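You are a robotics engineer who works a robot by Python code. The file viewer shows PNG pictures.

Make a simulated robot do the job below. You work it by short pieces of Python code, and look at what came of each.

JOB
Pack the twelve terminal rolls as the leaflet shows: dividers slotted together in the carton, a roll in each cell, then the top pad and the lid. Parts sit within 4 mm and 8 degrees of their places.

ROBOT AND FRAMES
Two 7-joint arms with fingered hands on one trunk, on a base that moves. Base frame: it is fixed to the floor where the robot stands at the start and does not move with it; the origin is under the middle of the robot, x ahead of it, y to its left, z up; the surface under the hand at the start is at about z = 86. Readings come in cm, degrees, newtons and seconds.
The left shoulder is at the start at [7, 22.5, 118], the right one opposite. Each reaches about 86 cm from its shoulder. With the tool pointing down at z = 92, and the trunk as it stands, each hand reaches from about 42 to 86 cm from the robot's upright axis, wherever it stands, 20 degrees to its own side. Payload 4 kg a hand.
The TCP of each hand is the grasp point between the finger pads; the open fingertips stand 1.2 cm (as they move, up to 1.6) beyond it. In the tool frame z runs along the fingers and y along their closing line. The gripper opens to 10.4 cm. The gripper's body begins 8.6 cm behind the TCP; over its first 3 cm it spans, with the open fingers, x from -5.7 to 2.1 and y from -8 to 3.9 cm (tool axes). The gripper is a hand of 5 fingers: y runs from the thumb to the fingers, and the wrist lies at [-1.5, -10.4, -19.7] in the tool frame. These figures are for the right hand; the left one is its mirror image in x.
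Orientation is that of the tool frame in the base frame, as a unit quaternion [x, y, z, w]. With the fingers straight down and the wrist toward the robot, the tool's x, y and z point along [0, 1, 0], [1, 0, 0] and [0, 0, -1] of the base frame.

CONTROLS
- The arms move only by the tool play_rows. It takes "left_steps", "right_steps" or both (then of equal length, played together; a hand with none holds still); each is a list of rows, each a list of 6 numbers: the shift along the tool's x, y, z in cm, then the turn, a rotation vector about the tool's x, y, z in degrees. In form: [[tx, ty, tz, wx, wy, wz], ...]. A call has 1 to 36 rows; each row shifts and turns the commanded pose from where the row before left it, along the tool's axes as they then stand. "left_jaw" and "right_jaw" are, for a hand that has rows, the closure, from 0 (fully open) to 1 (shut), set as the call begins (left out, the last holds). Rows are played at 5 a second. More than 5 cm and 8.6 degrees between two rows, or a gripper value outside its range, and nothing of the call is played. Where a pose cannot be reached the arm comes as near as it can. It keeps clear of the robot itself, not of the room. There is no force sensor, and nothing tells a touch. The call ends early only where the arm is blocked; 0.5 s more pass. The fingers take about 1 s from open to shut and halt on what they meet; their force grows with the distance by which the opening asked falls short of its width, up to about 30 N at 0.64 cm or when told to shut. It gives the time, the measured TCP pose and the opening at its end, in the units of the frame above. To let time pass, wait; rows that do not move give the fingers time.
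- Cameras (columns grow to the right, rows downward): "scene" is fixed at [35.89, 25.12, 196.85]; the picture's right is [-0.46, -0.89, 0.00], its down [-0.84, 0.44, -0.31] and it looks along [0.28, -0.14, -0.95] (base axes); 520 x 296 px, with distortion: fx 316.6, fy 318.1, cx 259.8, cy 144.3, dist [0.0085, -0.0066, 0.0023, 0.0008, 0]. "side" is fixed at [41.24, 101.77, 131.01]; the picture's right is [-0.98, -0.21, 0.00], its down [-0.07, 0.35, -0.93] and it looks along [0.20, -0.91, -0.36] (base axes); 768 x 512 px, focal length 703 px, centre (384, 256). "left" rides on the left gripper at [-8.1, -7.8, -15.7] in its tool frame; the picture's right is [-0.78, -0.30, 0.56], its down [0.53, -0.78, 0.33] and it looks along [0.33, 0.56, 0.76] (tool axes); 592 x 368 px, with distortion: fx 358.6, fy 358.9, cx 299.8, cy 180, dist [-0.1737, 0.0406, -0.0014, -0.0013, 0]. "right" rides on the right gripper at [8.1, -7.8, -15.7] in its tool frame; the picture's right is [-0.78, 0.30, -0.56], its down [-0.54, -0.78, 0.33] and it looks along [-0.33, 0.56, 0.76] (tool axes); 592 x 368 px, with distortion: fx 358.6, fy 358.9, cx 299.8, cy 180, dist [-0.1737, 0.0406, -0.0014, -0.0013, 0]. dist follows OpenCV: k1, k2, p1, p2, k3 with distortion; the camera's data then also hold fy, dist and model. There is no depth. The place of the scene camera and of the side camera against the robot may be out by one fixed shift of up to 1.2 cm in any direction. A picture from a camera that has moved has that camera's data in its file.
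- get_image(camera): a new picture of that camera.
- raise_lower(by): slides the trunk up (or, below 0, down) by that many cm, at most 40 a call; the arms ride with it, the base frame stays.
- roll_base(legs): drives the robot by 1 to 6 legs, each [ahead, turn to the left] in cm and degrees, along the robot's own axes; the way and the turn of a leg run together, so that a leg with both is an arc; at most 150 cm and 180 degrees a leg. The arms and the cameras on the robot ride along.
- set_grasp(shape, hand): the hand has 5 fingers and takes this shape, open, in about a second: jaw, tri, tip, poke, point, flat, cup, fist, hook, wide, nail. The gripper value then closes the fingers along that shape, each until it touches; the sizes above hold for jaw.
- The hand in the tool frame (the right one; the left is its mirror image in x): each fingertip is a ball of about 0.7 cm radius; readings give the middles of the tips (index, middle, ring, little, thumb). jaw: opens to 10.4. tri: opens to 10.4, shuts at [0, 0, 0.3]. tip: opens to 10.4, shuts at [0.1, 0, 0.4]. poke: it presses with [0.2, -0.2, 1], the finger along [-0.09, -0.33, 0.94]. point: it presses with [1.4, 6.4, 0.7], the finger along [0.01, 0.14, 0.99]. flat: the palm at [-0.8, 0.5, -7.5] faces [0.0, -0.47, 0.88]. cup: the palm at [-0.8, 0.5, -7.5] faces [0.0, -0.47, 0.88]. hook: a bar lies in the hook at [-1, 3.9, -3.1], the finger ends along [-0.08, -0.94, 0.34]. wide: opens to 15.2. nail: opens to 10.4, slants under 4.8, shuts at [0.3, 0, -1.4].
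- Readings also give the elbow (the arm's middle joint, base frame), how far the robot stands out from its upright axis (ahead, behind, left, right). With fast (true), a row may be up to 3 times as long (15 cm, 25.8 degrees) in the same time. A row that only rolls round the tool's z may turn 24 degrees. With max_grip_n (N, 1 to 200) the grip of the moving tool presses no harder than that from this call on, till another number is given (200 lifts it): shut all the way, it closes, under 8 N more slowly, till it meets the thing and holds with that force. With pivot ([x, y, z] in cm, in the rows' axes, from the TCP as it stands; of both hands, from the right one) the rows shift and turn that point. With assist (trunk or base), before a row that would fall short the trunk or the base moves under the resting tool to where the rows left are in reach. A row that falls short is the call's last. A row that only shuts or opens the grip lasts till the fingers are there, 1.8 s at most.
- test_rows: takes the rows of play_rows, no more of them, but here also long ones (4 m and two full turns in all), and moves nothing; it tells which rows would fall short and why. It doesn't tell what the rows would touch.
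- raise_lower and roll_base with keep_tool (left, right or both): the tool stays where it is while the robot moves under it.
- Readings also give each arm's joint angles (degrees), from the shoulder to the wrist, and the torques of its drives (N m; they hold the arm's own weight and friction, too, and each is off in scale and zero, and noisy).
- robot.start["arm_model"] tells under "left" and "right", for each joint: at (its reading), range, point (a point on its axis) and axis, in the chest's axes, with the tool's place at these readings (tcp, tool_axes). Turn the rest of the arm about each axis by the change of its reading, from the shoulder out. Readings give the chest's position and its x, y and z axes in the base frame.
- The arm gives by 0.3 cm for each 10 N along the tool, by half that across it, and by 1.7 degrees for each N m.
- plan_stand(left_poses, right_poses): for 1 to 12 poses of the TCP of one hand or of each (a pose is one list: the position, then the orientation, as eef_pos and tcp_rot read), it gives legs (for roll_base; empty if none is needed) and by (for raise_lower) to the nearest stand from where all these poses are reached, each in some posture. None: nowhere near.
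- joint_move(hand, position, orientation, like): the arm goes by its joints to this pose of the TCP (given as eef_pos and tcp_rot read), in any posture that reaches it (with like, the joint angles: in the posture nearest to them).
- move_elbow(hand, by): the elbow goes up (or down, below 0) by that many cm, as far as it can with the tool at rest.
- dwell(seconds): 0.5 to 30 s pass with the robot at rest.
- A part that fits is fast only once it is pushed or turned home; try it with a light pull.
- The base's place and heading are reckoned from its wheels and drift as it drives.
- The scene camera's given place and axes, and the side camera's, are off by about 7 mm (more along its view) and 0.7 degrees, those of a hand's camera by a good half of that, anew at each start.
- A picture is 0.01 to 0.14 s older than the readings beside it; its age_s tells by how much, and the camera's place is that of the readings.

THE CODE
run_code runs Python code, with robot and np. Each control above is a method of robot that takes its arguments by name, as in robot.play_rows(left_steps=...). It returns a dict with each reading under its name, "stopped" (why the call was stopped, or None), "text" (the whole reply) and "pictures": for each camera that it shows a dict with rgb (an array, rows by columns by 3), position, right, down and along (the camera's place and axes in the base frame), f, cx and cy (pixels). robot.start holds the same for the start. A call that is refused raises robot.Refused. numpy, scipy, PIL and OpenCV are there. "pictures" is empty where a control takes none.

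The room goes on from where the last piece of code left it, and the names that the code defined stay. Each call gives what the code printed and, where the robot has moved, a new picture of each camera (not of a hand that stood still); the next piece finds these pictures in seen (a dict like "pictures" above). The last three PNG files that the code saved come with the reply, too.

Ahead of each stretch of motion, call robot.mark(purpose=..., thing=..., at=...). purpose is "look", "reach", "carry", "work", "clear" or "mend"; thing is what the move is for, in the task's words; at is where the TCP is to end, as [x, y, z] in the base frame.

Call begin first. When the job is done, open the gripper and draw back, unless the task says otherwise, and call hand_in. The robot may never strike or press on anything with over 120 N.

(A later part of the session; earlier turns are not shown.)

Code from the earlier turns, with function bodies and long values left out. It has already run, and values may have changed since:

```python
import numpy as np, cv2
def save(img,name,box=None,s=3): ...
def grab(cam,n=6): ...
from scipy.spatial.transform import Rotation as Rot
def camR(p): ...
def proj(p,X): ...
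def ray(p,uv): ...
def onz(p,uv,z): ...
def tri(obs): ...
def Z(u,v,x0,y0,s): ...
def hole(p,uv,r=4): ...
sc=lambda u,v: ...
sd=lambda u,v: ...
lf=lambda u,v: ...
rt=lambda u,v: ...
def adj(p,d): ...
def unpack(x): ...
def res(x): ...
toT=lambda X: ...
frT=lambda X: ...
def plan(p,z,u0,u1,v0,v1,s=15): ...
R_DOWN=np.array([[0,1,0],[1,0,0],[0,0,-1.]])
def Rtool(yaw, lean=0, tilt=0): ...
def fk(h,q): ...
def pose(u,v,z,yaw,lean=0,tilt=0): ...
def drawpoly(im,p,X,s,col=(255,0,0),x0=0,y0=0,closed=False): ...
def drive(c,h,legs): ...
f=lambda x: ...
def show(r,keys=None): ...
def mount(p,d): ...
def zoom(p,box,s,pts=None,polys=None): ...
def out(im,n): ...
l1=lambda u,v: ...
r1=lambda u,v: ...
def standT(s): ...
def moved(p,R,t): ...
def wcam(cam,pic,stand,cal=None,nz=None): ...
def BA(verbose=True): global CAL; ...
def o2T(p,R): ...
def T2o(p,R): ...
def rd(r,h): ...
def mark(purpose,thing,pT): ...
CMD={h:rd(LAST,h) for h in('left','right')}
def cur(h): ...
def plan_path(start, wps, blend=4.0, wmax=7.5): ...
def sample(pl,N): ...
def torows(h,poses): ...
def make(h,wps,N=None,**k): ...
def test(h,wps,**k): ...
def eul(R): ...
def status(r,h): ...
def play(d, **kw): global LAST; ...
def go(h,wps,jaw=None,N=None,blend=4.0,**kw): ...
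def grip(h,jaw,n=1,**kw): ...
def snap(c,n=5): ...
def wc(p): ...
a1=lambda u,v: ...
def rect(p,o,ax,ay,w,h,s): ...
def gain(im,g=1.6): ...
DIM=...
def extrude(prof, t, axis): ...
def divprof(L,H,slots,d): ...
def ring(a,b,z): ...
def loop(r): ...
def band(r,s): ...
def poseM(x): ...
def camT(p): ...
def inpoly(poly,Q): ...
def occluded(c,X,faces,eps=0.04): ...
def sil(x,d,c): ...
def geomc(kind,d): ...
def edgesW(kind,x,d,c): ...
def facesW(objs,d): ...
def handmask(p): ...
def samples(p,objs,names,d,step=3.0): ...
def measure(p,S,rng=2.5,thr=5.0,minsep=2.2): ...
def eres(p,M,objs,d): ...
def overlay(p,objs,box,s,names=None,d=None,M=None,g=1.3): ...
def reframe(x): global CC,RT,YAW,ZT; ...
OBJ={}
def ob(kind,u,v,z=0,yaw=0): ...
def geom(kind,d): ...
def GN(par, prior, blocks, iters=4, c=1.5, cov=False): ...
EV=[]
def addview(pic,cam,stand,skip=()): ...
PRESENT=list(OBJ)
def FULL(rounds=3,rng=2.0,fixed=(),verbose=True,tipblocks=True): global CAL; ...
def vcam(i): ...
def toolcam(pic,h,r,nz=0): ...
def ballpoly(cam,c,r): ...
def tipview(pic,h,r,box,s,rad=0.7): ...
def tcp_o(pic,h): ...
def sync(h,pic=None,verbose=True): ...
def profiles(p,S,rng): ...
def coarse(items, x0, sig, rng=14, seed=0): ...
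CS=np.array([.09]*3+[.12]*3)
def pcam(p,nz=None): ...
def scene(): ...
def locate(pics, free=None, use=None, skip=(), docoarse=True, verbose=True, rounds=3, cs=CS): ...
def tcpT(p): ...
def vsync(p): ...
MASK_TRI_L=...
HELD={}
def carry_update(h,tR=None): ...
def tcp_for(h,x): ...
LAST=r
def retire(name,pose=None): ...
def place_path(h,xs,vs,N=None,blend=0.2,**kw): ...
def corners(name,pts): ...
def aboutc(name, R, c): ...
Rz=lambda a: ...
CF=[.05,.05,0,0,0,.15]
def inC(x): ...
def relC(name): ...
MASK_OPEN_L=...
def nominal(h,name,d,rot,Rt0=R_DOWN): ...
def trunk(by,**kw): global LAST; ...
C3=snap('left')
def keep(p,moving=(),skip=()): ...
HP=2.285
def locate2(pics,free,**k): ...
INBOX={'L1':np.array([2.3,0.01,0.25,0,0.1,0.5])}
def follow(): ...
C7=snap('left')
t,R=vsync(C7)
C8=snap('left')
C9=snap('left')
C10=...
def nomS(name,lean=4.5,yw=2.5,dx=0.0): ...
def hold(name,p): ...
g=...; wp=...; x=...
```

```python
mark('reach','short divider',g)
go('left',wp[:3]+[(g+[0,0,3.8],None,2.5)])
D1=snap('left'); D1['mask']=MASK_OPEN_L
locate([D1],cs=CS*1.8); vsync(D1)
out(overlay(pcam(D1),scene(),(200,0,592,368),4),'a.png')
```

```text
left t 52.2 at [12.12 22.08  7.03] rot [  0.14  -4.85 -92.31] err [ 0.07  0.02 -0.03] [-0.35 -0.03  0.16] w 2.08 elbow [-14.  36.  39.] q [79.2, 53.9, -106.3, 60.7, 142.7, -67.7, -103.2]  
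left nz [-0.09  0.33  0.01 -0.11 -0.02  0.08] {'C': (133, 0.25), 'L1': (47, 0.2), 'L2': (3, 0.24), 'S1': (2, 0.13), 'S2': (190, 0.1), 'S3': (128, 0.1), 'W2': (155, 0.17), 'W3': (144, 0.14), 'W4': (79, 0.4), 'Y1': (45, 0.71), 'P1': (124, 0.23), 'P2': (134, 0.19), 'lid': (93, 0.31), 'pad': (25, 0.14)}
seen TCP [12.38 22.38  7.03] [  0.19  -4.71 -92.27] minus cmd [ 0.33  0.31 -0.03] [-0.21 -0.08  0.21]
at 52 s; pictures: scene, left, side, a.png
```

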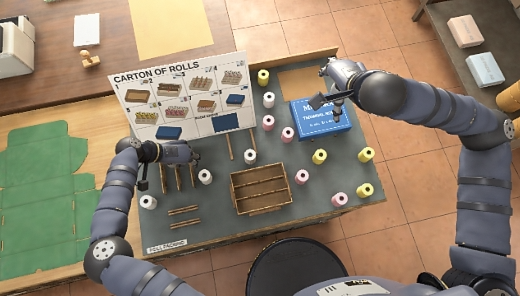

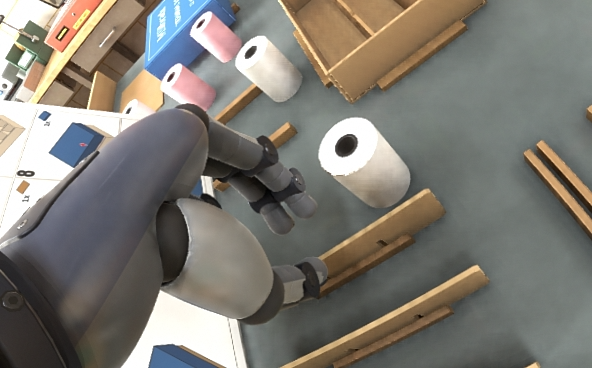

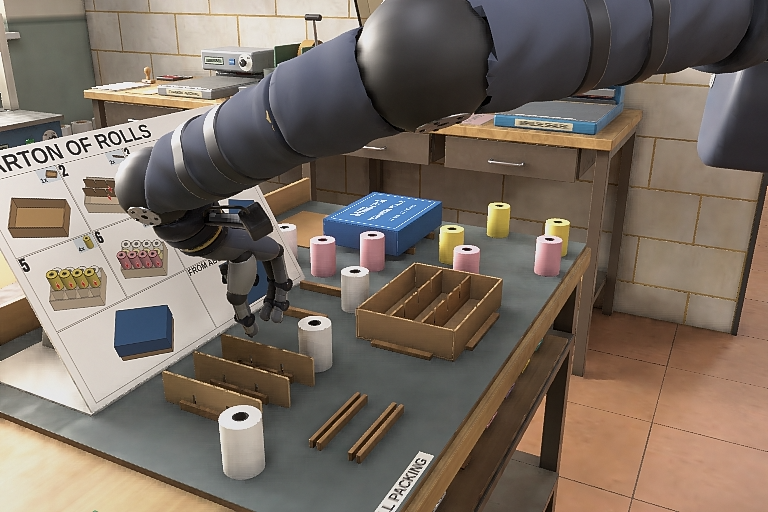

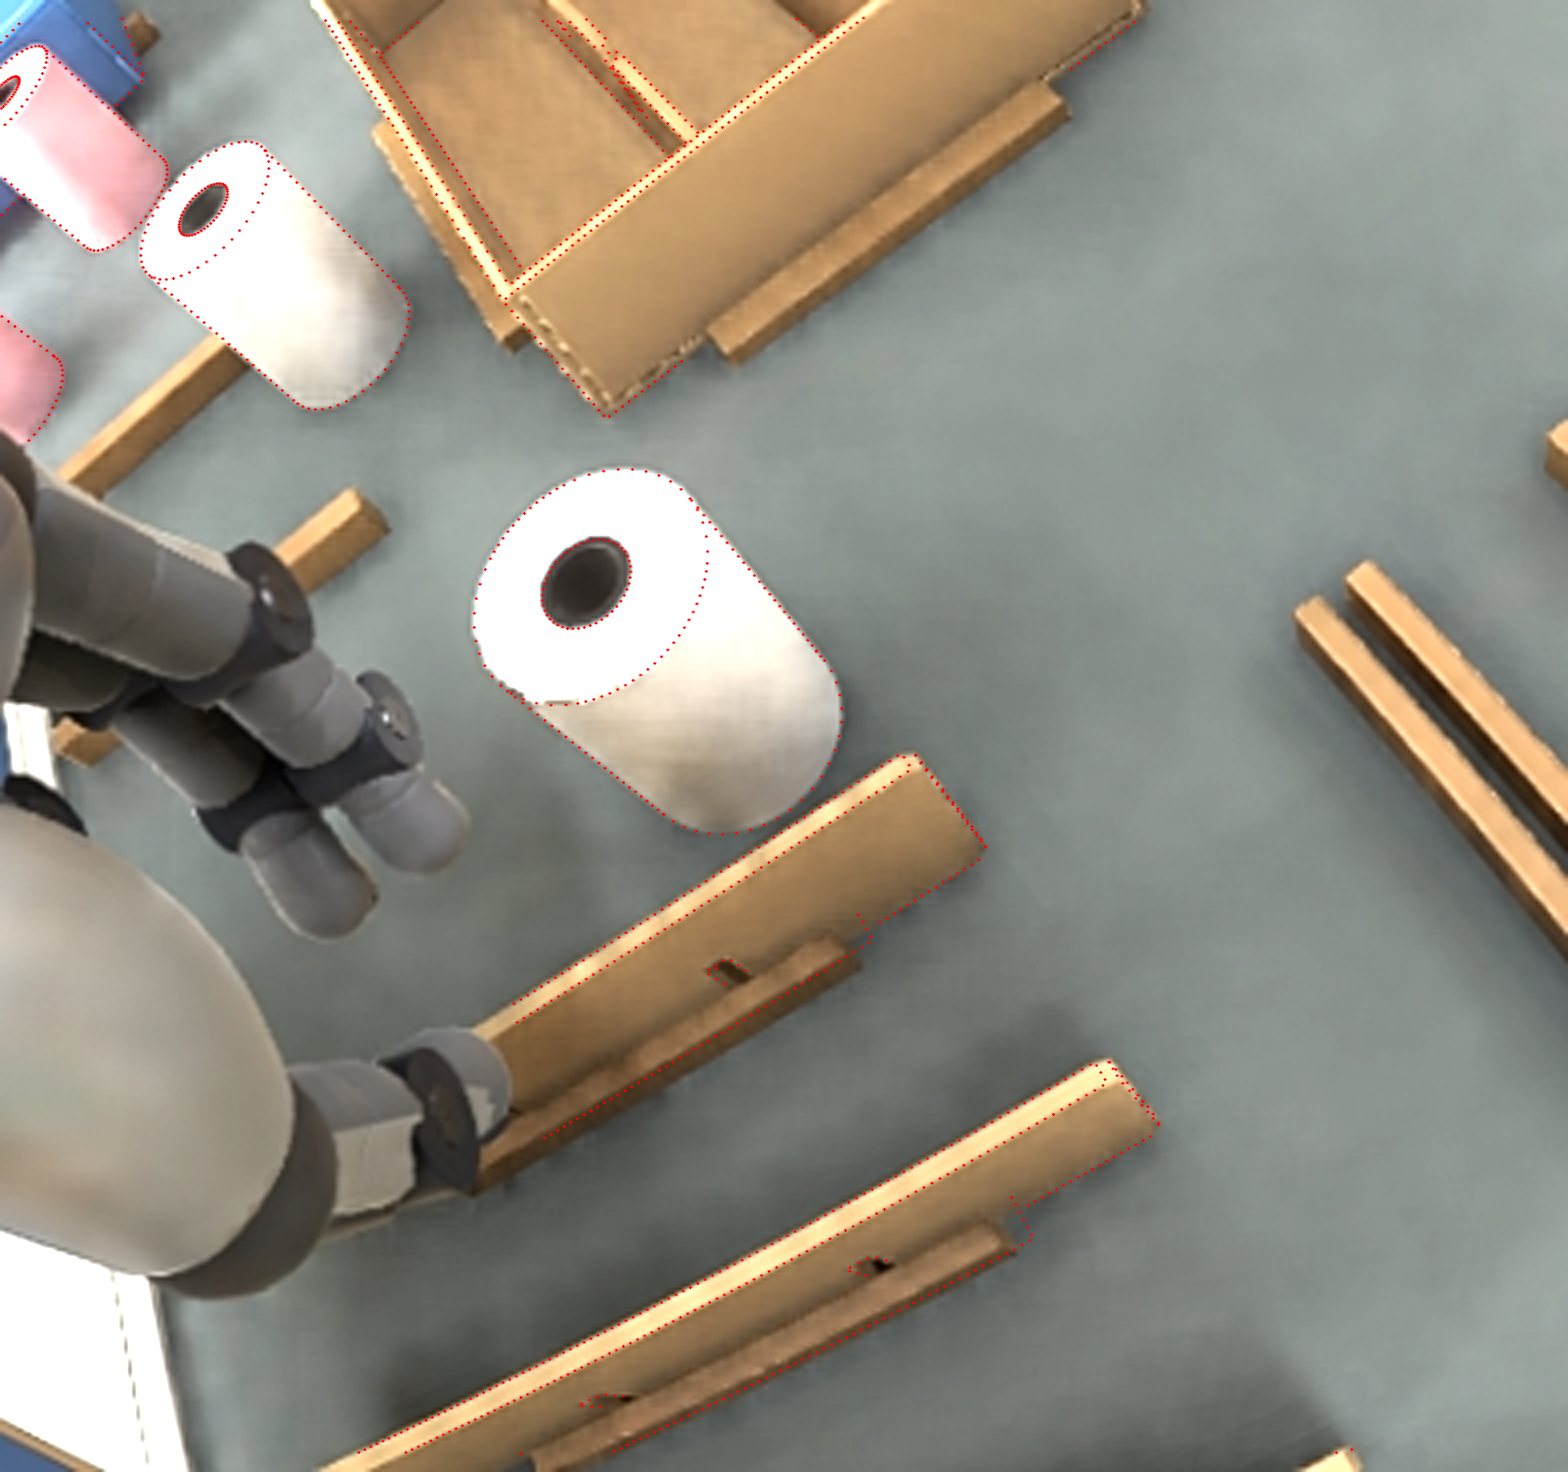

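```python
C10['objs']=D1['objs']; keep(C10); keep(D1,skip=('W4','Y1','pad','S1'))
def refit(**k):
    FULL(rounds=2,rng=1.5,**k)
    for n in INBOX: INBOX[n]=relC(n)
    print({n:x.round(2) for n,x in INBOX.items()})
refit()
D1['nz']=EV[-1]['nz'].copy(); locate([D1],docoarse=False); vsync(D1); print(OBJ['S3'])
```

```text
0 scene 1364 med 0.18 [0. 0. 0. 0. 0. 0.]
1 side 1708 med 0.16 [0. 0. 0. 0. 0. 0.]
2 left 605 med 0.12 [-0.02  0.03 -0.02  0.01 -0.03  0.01]
3 right 1321 med 0.13 [ 0.01 -0.    0.06 -0.01  0.03  0.03]
4 left 785 med 0.1 [-0.03  0.05 -0.02 -0.07 -0.02  0.  ]
5 right 1225 med 0.15 [-0.01  0.01 -0.06 -0.02 -0.04  0.  ]
6 left 838 med 0.11 [ 0.01 -0.    0.03  0.02  0.01  0.04]
7 left 836 med 0.11 [-0.08 -0.09  0.02  0.03 -0.01  0.01]
8 left 644 med 0.14 [ 0.   -0.01 -0.05 -0.   -0.   -0.07]
9 left 650 med 0.14 [ 0.03  0.09  0.04 -0.12  0.04  0.08]
10 left 854 med 0.11 [-0.02 -0.03 -0.01  0.05 -0.02 -0.04]
11 left 1038 med 0.1 [ 0.   -0.06  0.05  0.08 -0.    0.  ]
12 left 939 med 0.13 [-0.01 -0.02  0.05 -0.   -0.02 -0.03]
13 left 482 med 0.12 [ 0.05  0.01 -0.1   0.03  0.03  0.  ]
14 left 1259 med 0.1 [ 0.04 -0.01 -0.03  0.05  0.02 -0.04]
15 left 1043 med 0.15 [ 0.03  0.04  0.04 -0.07  0.02  0.02]
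L [ 0.02  0.31 -0.   -0.1   0.48 -0.19] [0.08 0.05 0.09 0.04 0.03 0.05] 
R [ 0.23  0.3  -0.35 -0.59 -0.07  0.57] [0.1  0.08 0.1  0.08 0.07 0.07] 
ST {0: array([0., 0., 0.]), 1: array([-0.02,  0.39,  0.33])} ZT 87.061 [0.11]
{'Ll': 17.857, 'Ls': 13.294, 'H': 3.763, 't': 0.295, 'pitch': 4.564, 'sw': 0.415, 'ch': 0.14, 'cu': 13.976, 'cv': 18.525, 'cH': 4.226, 'cw': 0.264, 'cf': 0.257, 'rR': 2.006, 'rH': 5.627, 'rh': 0.758, 'lu': 14.607, 'lv': 19.123, 'lH': 4.454, 'pu': 12.84, 'pv': 17.501, 'pt': 0.213}
{'L1': array([ 2.29,  0.01,  0.25, -0.  ,  0.32,  0.57]), 'L2': array([-2.11, -0.  ,  0.25, -0.  ,  0.28, -0.03])}
left nz [ 0.04  0.04  0.04 -0.08  0.    0.04] {'C': (132, 0.22), 'L1': (48, 0.12), 'L2': (3, 0.09), 'S1': (3, 0.02), 'S2': (190, 0.1), 'S3': (129, 0.09), 'W2': (155, 0.13), 'W3': (144, 0.14), 'W4': (81, 0.31), 'Y1': (41, 0.7), 'P1': (124, 0.21), 'P2': (134, 0.18), 'lid': (93, 0.17), 'pad': (26, 0.1)}
seen TCP [12.29 22.28  6.97] [  0.14  -4.73 -92.16] minus cmd [-0.27 -0.2   0.02] [-0.02  0.05 -0.  ]
('S', array([12.01, 22.17,  0.  ,  0.15,  0.  ,  0.13]))
at 52 s; pictures: none, as the robot has not moved
```

```python
def nomS(name,lean=4.5,yw=2.5,dx=0.0):
    HELD['left']=(name,np.array([dx,-0.42,3.2]),R_DOWN.T@Rot.from_rotvec(np.radians([0,lean,yw])).as_matrix()@Rz(90))
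nomS('S3'); x=OBJ['S3'][1].copy(); x[3:5]=0; g,Rg=tcp_for('left',x); print(g)
go('left',[(g+[0,0,2.6],Rg,1.2,0.3),(g,Rg,1.2)])
D2=snap('left'); D2['mask']=MASK_OPEN_L; locate([D2],skip=('W4','Y1','pad','S1')); t,R=vsync(D2)
assert np.linalg.norm(t-g)<0.2
retire('S3'); grip('left',1.0,max_grip_n=8); print(LAST['left_fingertips'])
D3=snap('left'); D3['mask']=MASK_TRI_L; D3['nz']=D2['nz'].copy()
locate2([D3],free={'S3':[.1,.1,.05,2,.5,1]},skip=('W4','Y1','pad','S1')); hold('S3',D3); vsync(D3)
out(overlay(pcam(D3),scene(),(200,0,592,368),4),'a.png')
```

```text
[12.   22.    3.22]
left t 53.3 at [12.04 21.84  3.18] rot [  0.19  -4.26 -92.65] err [ 0.04 -0.17 -0.04] [ 0.23 -0.1  -0.27] w 2.08 elbow [-13.  35.  36.] q [74.2, 51.6, -104.9, 57.5, 142.6, -65.9, -106.4]  
left nz [-0.01 -0.   -0.05 -0.16  0.03  0.01] {'C': (79, 0.2), 'L1': (2, 0.16), 'S2': (203, 0.1), 'S3': (141, 0.07), 'W2': (148, 0.17), 'W3': (159, 0.17), 'P1': (141, 0.17), 'P2': (85, 0.19), 'lid': (74, 0.17)}
seen TCP [11.99 21.93  3.21] [  0.21  -4.24 -92.66] minus cmd [-0.01 -0.08 -0.01] [ 0.25 -0.12 -0.27]
left t 54.6 at [12.01 21.92  3.2 ] rot [  0.2   -4.37 -92.54] err [ 0.02 -0.01 -0.01] [-0.13  0.02  0.11] w 0.17 elbow [-13.  35.  37.] q [74.2, 51.7, -104.9, 57.6, 142.5, -65.9, -106.3]  
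[[-0.87, 0.62, 0.4], [0.88, 0.58, 0.28], [2.52, -0.71, -5.6], [3.58, -0.93, -6.27], [0.01, -0.9, 0.2]]
left nz [ 0.01  0.01 -0.05 -0.14  0.03 -0.01] {'C': (78, 0.24), 'L1': (2, 0.33), 'S2': (204, 0.09), 'S3': (89, 0.12), 'W2': (165, 0.17), 'W3': (160, 0.16), 'P1': (145, 0.18), 'P2': (83, 0.19), 'lid': (73, 0.22)}
  S3 [12.06 22.12  0.03  0.45 -0.18 -0.88] +- [0.03 0.03 0.05 0.3  0.41 0.33]
in hand [ 0.08 -0.39  3.16] [0.06 4.66 1.71]
seen TCP [11.96 21.97  3.21] [  0.18  -4.21 -92.6 ] minus cmd [-0.03  0.05 -0.  ] [0.04 0.03 0.05]
at 55 s; pictures: scene, left, side, a.png
```

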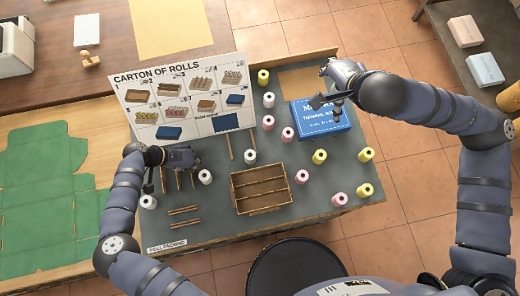

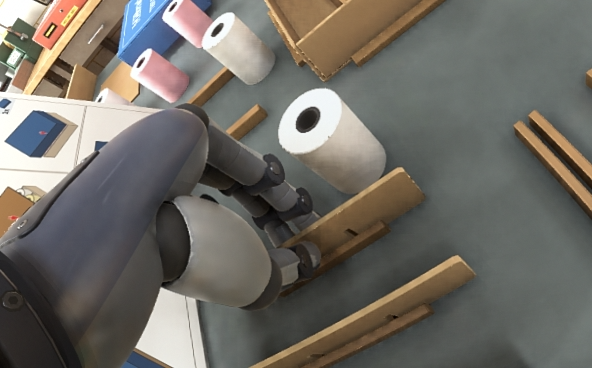

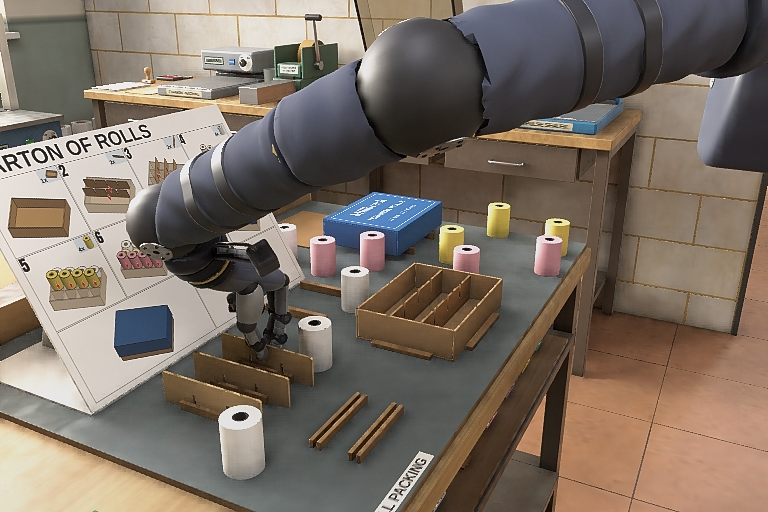

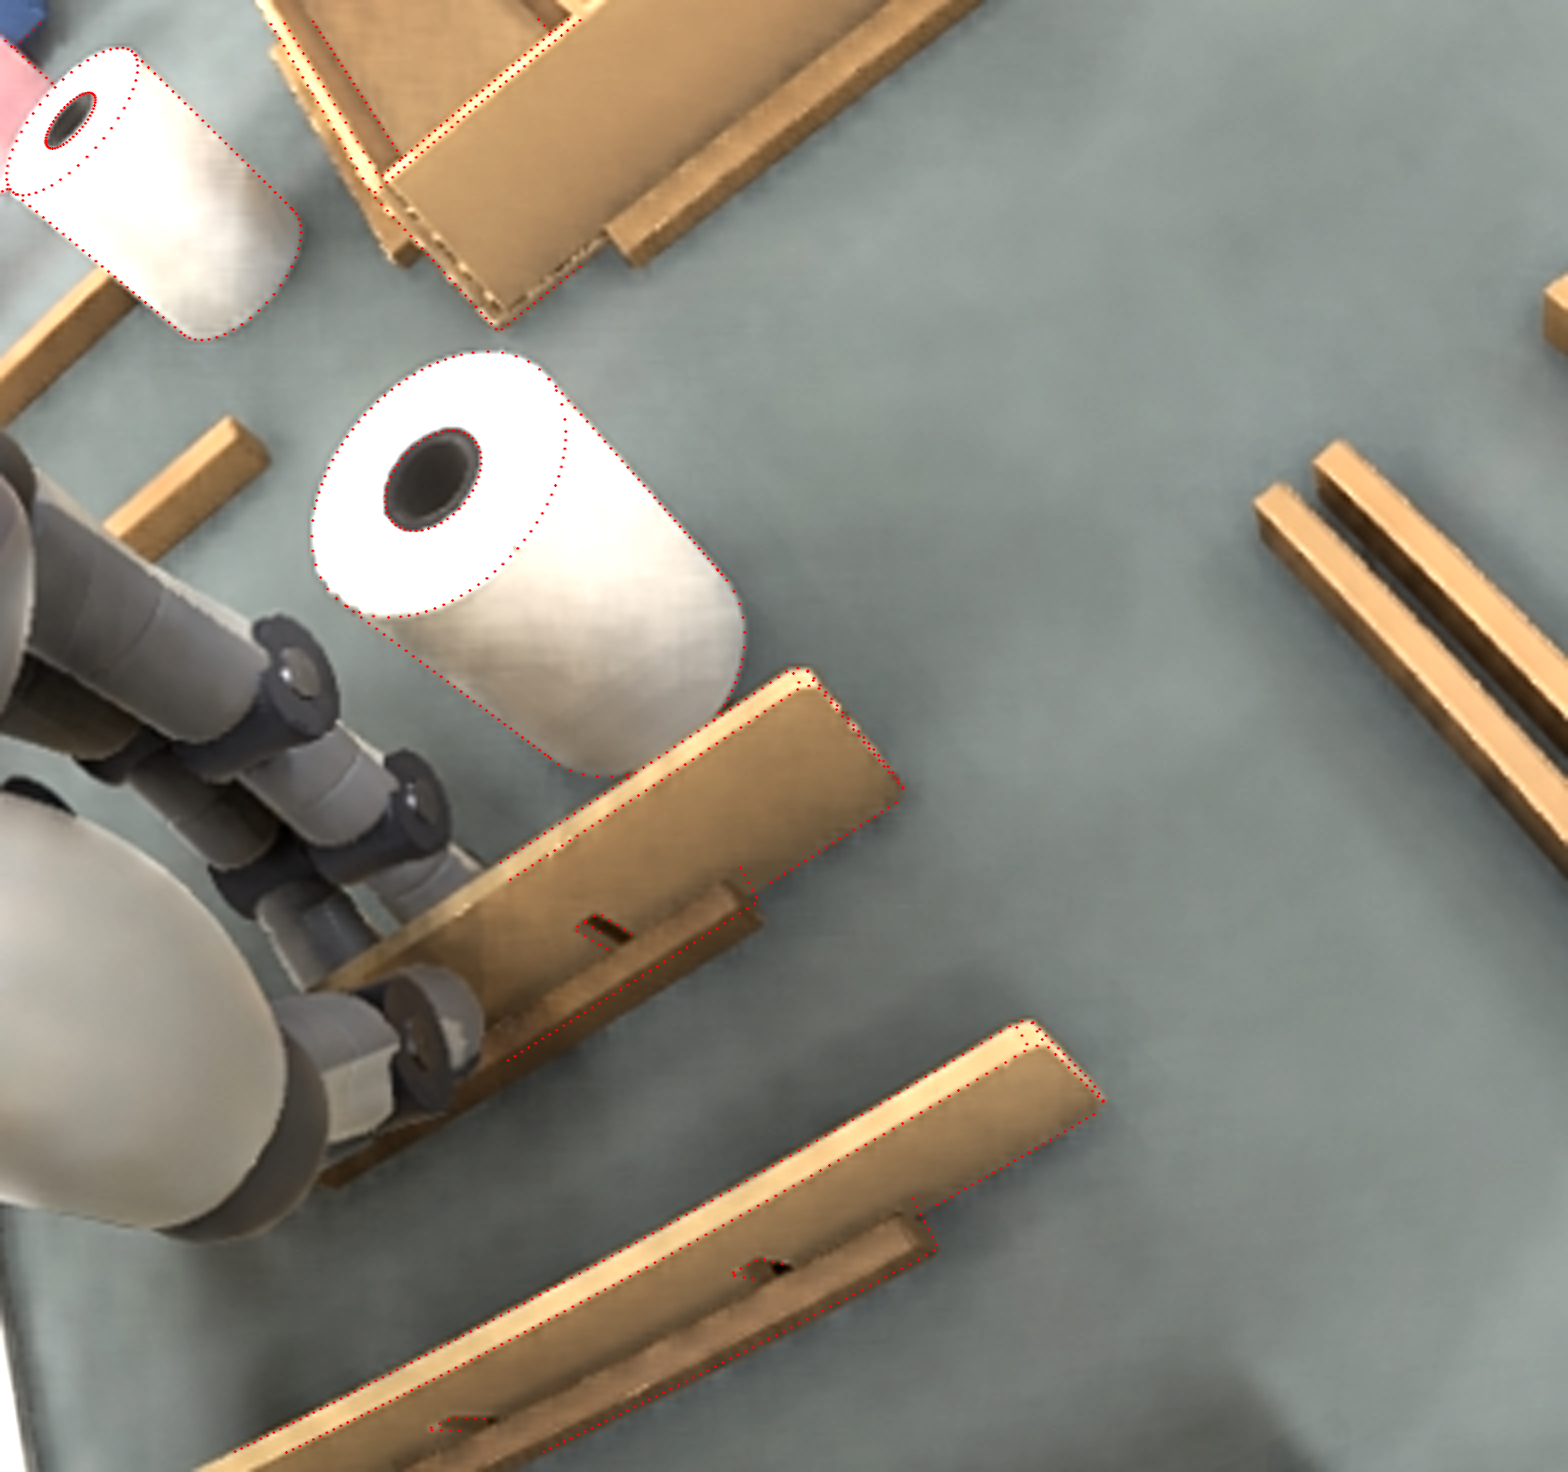

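```python
def carryS(name,v):
    p0,R0=cur('left'); pt,Rt=tcp_for('left',inC([0.03,v,5.1,0,0,0])); mark('carry','short divider',pt-[0,0,4.85])
    go('left',[(p0+[0,0,1.6],None,1.0,0.8),(p0+[0,0,8.0],None,3,1.5),(pt+[0,0,3.0],Rt,4,2.0),(pt,None,1.0)])
    carry_update('left'); PRESENT.remove('b'+name)
carryS('S3',0)
D4=snap('left'); D4s=snap('side'); D4['mask']=MASK_TRI_L; print(LAST['left_fingertips'])
SK=('W4','Y1','pad','lid')
locate2([D4],free={'S3':[.15,.15,.1,1.5,1,1.5]},skip=SK); hold('S3',D4); vsync(D4); print(relC('S3'))
out(overlay(pcam(D4),scene(),(150,0,542,368),4),'a.png')
out(overlay(pcam(D4s),scene(),(330,210,520,380),7,names=['L1','L2','S3','C']),'b.png')
```

```text
left t 58.0 at [ 0.02 -0.19  8.37] rot [ -0.33  -5.03 -91.48] err [ 0.08 -0.06  0.09] [-0.35  0.35  0.2 ] w 0.07 elbow [-13.  36.  40.] q [84.4, 52.2, -113.1, 108.4, 114.8, -33.3, -55.8]  
[[-0.86, 0.48, 0.37], [0.88, 0.58, 0.28], [2.45, -0.42, -6.51], [3.75, -0.6, -7.0], [-0.03, -0.86, 0.25]]
left nz [ 0.03  0.01 -0.09 -0.01 -0.02 -0.03] {'C': (387, 0.13), 'L1': (128, 0.16), 'L2': (230, 0.12), 'S3': (120, 0.1), 'W3': (99, 0.22), 'P1': (17, 0.3), 'P3': (139, 0.17), 'Y2': (103, 0.13), 'P4': (46, 0.13), 'Y3': (9, 0.33), 'Y4': (138, 0.23)}
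  S3 [-0.12 -0.14  5.07 -0.26 -0.55 -1.25] +- [0.03 0.04 0.07 0.23 0.61 0.38]
in hand [-0.03 -0.27  3.35] [0.97 4.56 0.33]
seen TCP [-0.07 -0.14  8.43] [ -0.4   -4.81 -91.59] minus cmd [-0.01 -0.01  0.16] [-0.14  0.42  0.09]
[-0.12 -0.14  5.07 -0.26 -0.55 -1.25]
at 58 s; pictures: scene, left, side, a.png, b.png
```

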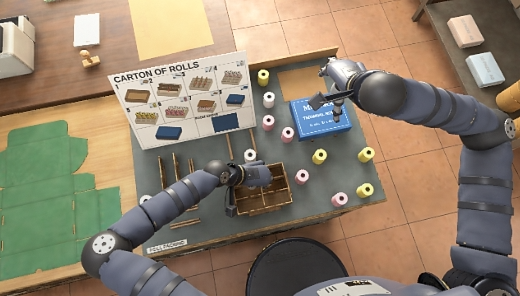

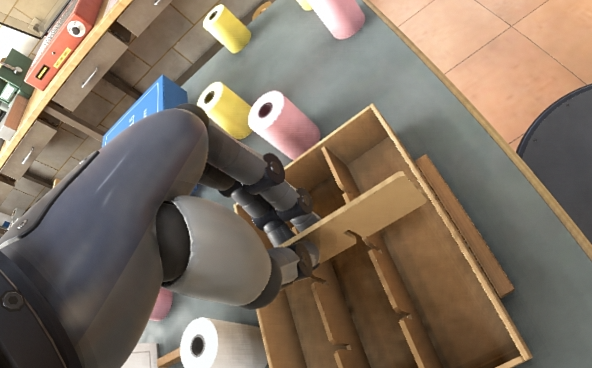

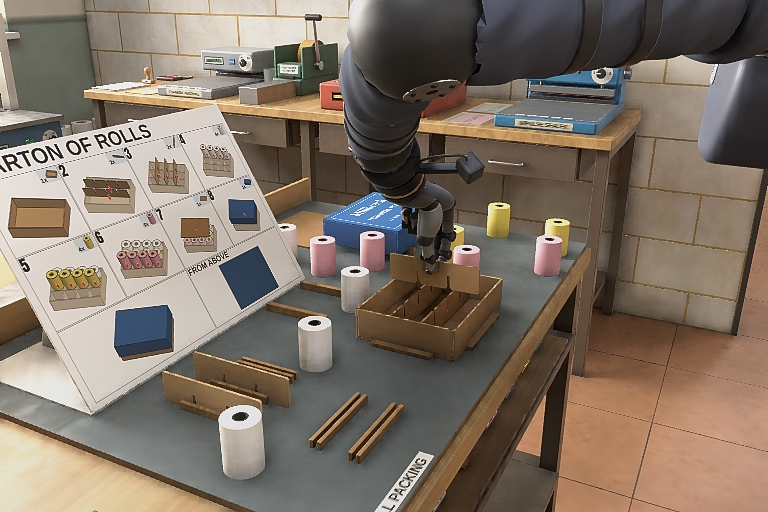

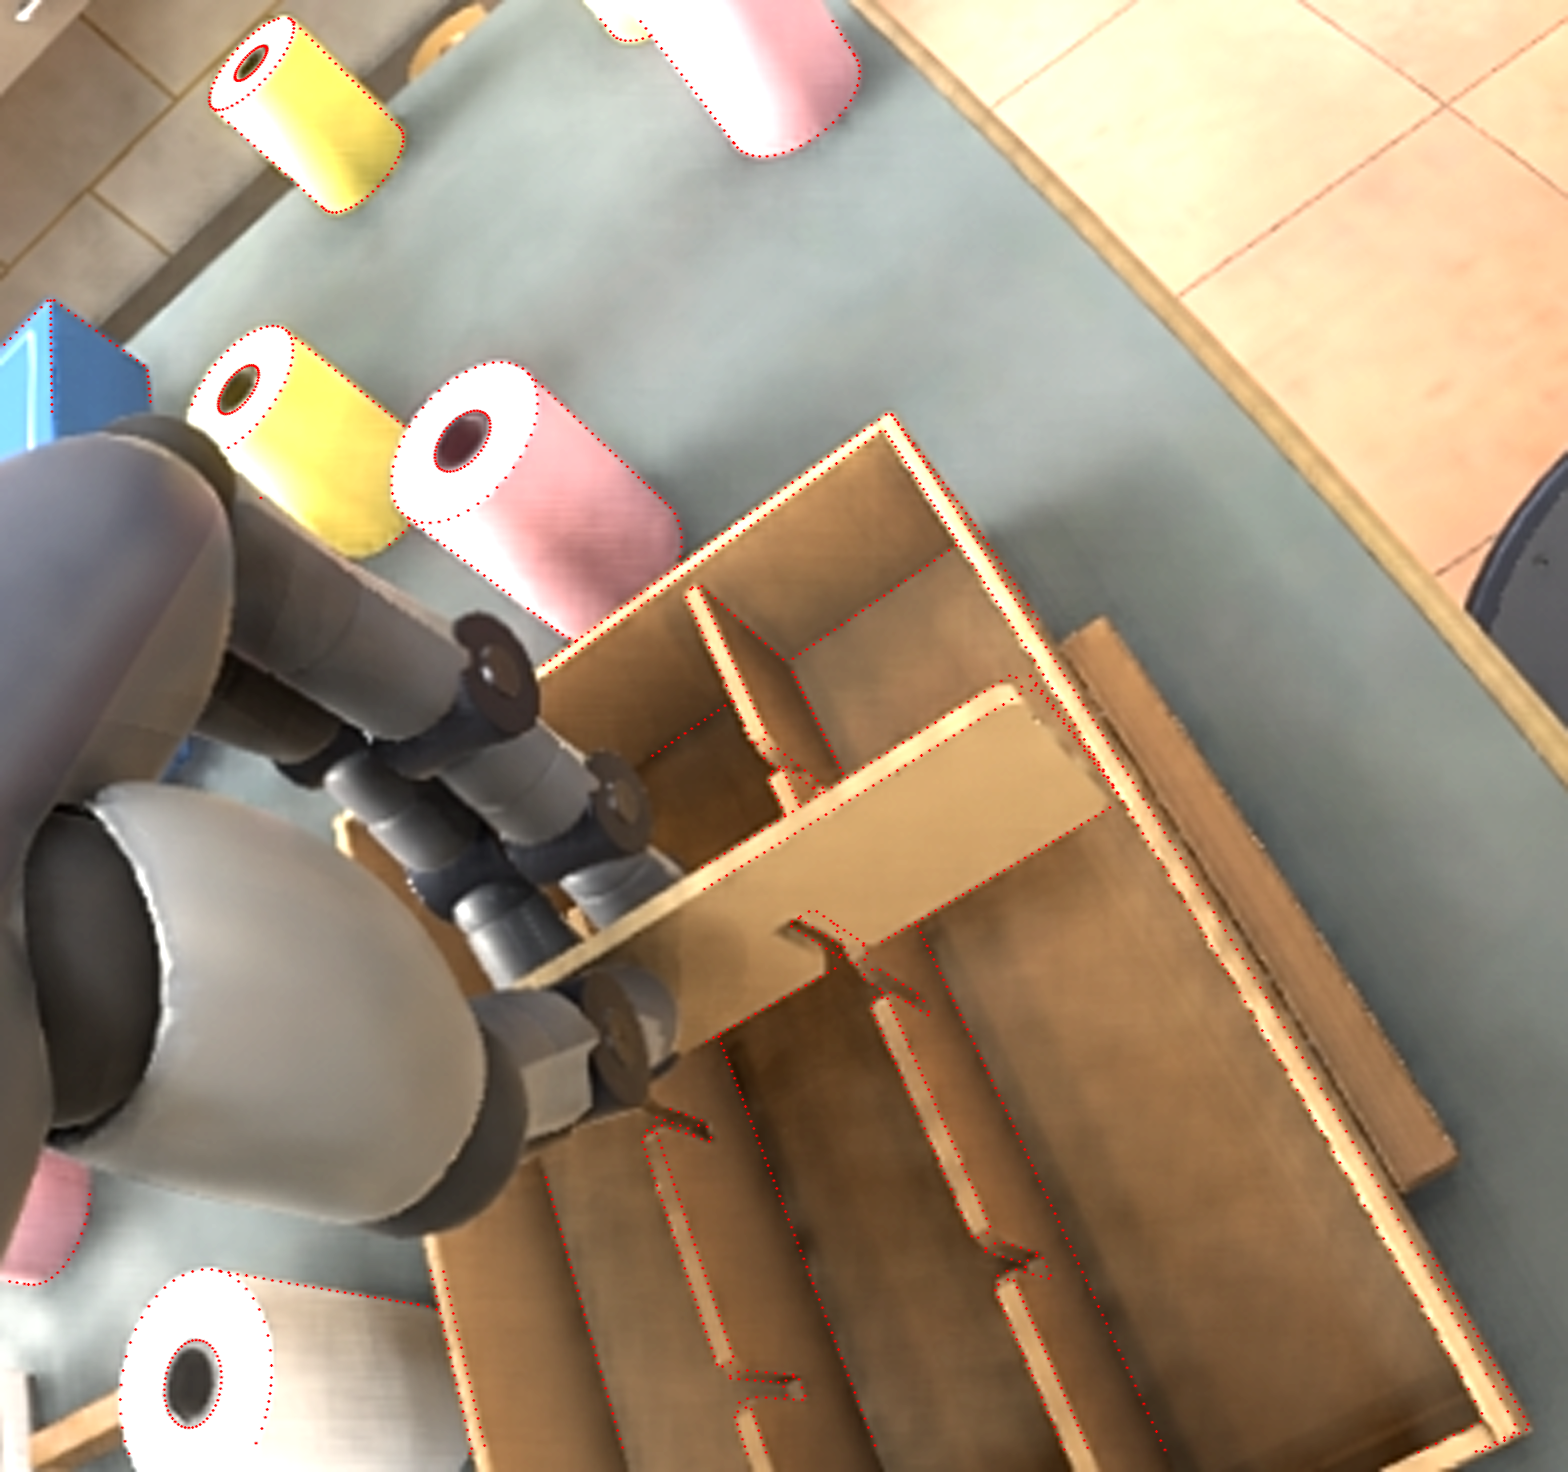

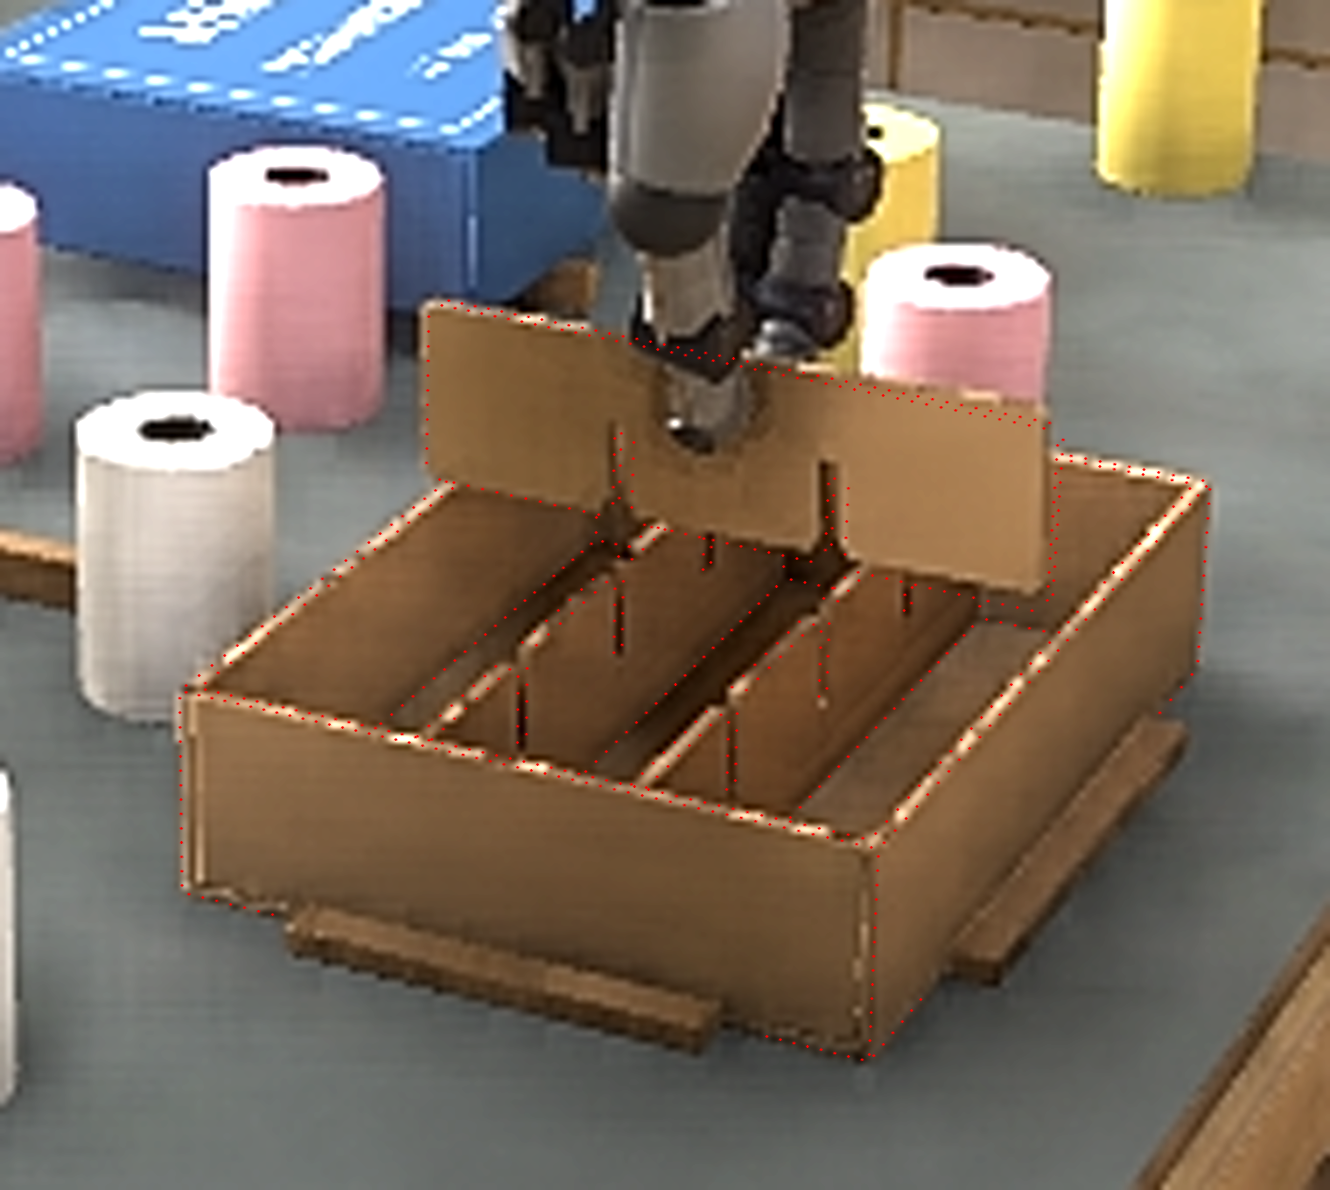

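```python
def coarse(items,x0,sig,rng=14,seed=0):
    G=[];J=[]; fr=np.where(np.array(sig)>0)[0]
    for camf,objf,names in items:
        p=camf(x0); S=samples(p,objf(x0),names,DIM,3.0)
        if not S: continue
        oo,g=profiles(p,S,rng); M=[dict(s,m=s['uv'],g=np.full(len(s['uv']),99.)) for s in S]; j=[]
        for k in fr:
            x=x0.copy(); x[k]+=0.01; j.append(eres(camf(x),M,objf(x),DIM)/0.01)
        G.append(np.minimum(g,6.5));J.append(np.array(j).T)
    if not G: return x0
    G=np.concatenate(G);J=np.concatenate(J); rg=np.random.default_rng(seed); ar=np.arange(len(G))[:,None]; s0=np.array(sig,float)[fr]
    Js=J*s0; lev=((Js@np.linalg.inv(Js.T@Js+np.eye(len(fr))))*Js).sum(1); w=lev/lev.sum()*0.6+0.4/len(lev)
    def score(Dx):
        i=np.clip(np.round((J@Dx.T-oo[0])/0.5).astype(int),0,len(oo)-1); return w@G[ar,i]-0.02*((Dx/s0)**2).sum(1)
    pop=rg.normal(size=(8000,len(fr)))*s0; pop[0]=0
    for f in(0.5,0.35,0.25,0.15,0.08,0.04,0.02):
        sc_=score(pop); top=pop[np.argsort(-sc_)[:60]]; pop=np.r_[top,np.repeat(top,40,0)+rg.normal(size=(2400,len(fr)))*s0*f]
    x=x0.copy(); x[fr]+=pop[score(pop).argmax()]; return x
def fixmask(p,h,big=1.0):
    # hide the hand in a fixed camera's picture
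    t,R=cur(h); tips=np.array(LAST[h+'_fingertips']); q=pcam(p); sx=1 if h=='left' else -1; polys=[]
    chains=[[(tips[4],0.85),(tips[4]+[0,-1.1,-2.2],1.05),([0,min(tips[4][1]-2.5,-3.6),-5.5],1.5),([0.5*sx,-5,-11],2.2)]]
    for i in(0,1): chains.append([(tips[i],0.8),(tips[i]+[0,1.0,-1.8],1.0),([tips[i][0],max(tips[i][1]*0.6+2.2,2.6),-4.5],1.1),([tips[i][0],2.6,-9],1.3)])
    chains.append([([3.3*sx,1,-5],2.4),([2*sx,0,-10],4),([1.5*sx,-10.4,-19.7],5)])
    for ch in chains:
        for (a,ra),(b,rb) in zip(ch[:-1],ch[1:]):
            pts=np.concatenate([proj(q,ballpoly(q,t+R@np.array(c,float),r_*big)) for c,r_ in((a,ra),(b,rb))]); polys.append(cv2.convexHull(pts.round().astype(np.int32))[:,0].tolist())
    p['mask']=polys
fixmask(D4s,'left'); OBJ['S3']=('S',inC([0.05,0,5.15,0,0,-0.5]))
locate2([D4,D4s],free={'S3':[.15,.15,.1,1.5,1,1.5]},skip=SK); hold('S3',D4); vsync(D4); print(relC('S3'))
out(overlay(pcam(D4),scene(),(270,130,470,330),7,g=1.1),'a.png')
out(overlay(pcam(D4s),scene(),(370,230,510,340),10,names=['L1','L2','S3','C']),'b.png')
```

```text
left nz [ 0.03  0.01 -0.09 -0.02 -0.02 -0.03] {'C': (399, 0.12), 'L1': (128, 0.16), 'L2': (231, 0.12), 'S3': (121, 0.13), 'W3': (99, 0.21), 'P1': (17, 0.3), 'P3': (139, 0.17), 'Y2': (103, 0.13), 'P4': (46, 0.12), 'Y3': (9, 0.33), 'Y4': (138, 0.23)}
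side nz [0. 0. 0. 0. 0. 0.] {'S3': (38, 0.16)}
  S3 [-0.03 -0.07  5.25 -0.9   1.52 -2.41] +- [0.03 0.03 0.04 0.19 0.41 0.27]
in hand [ 0.06 -0.34  3.17] [-1.14  3.89 -0.74]
seen TCP [-0.07 -0.14  8.43] [ -0.4   -4.81 -91.59] minus cmd [-0.  0.  0.] [0. 0. 0.]
[-0.03 -0.07  5.25 -0.9   1.52 -2.41]
at 58 s; pictures: a.png, b.png
```

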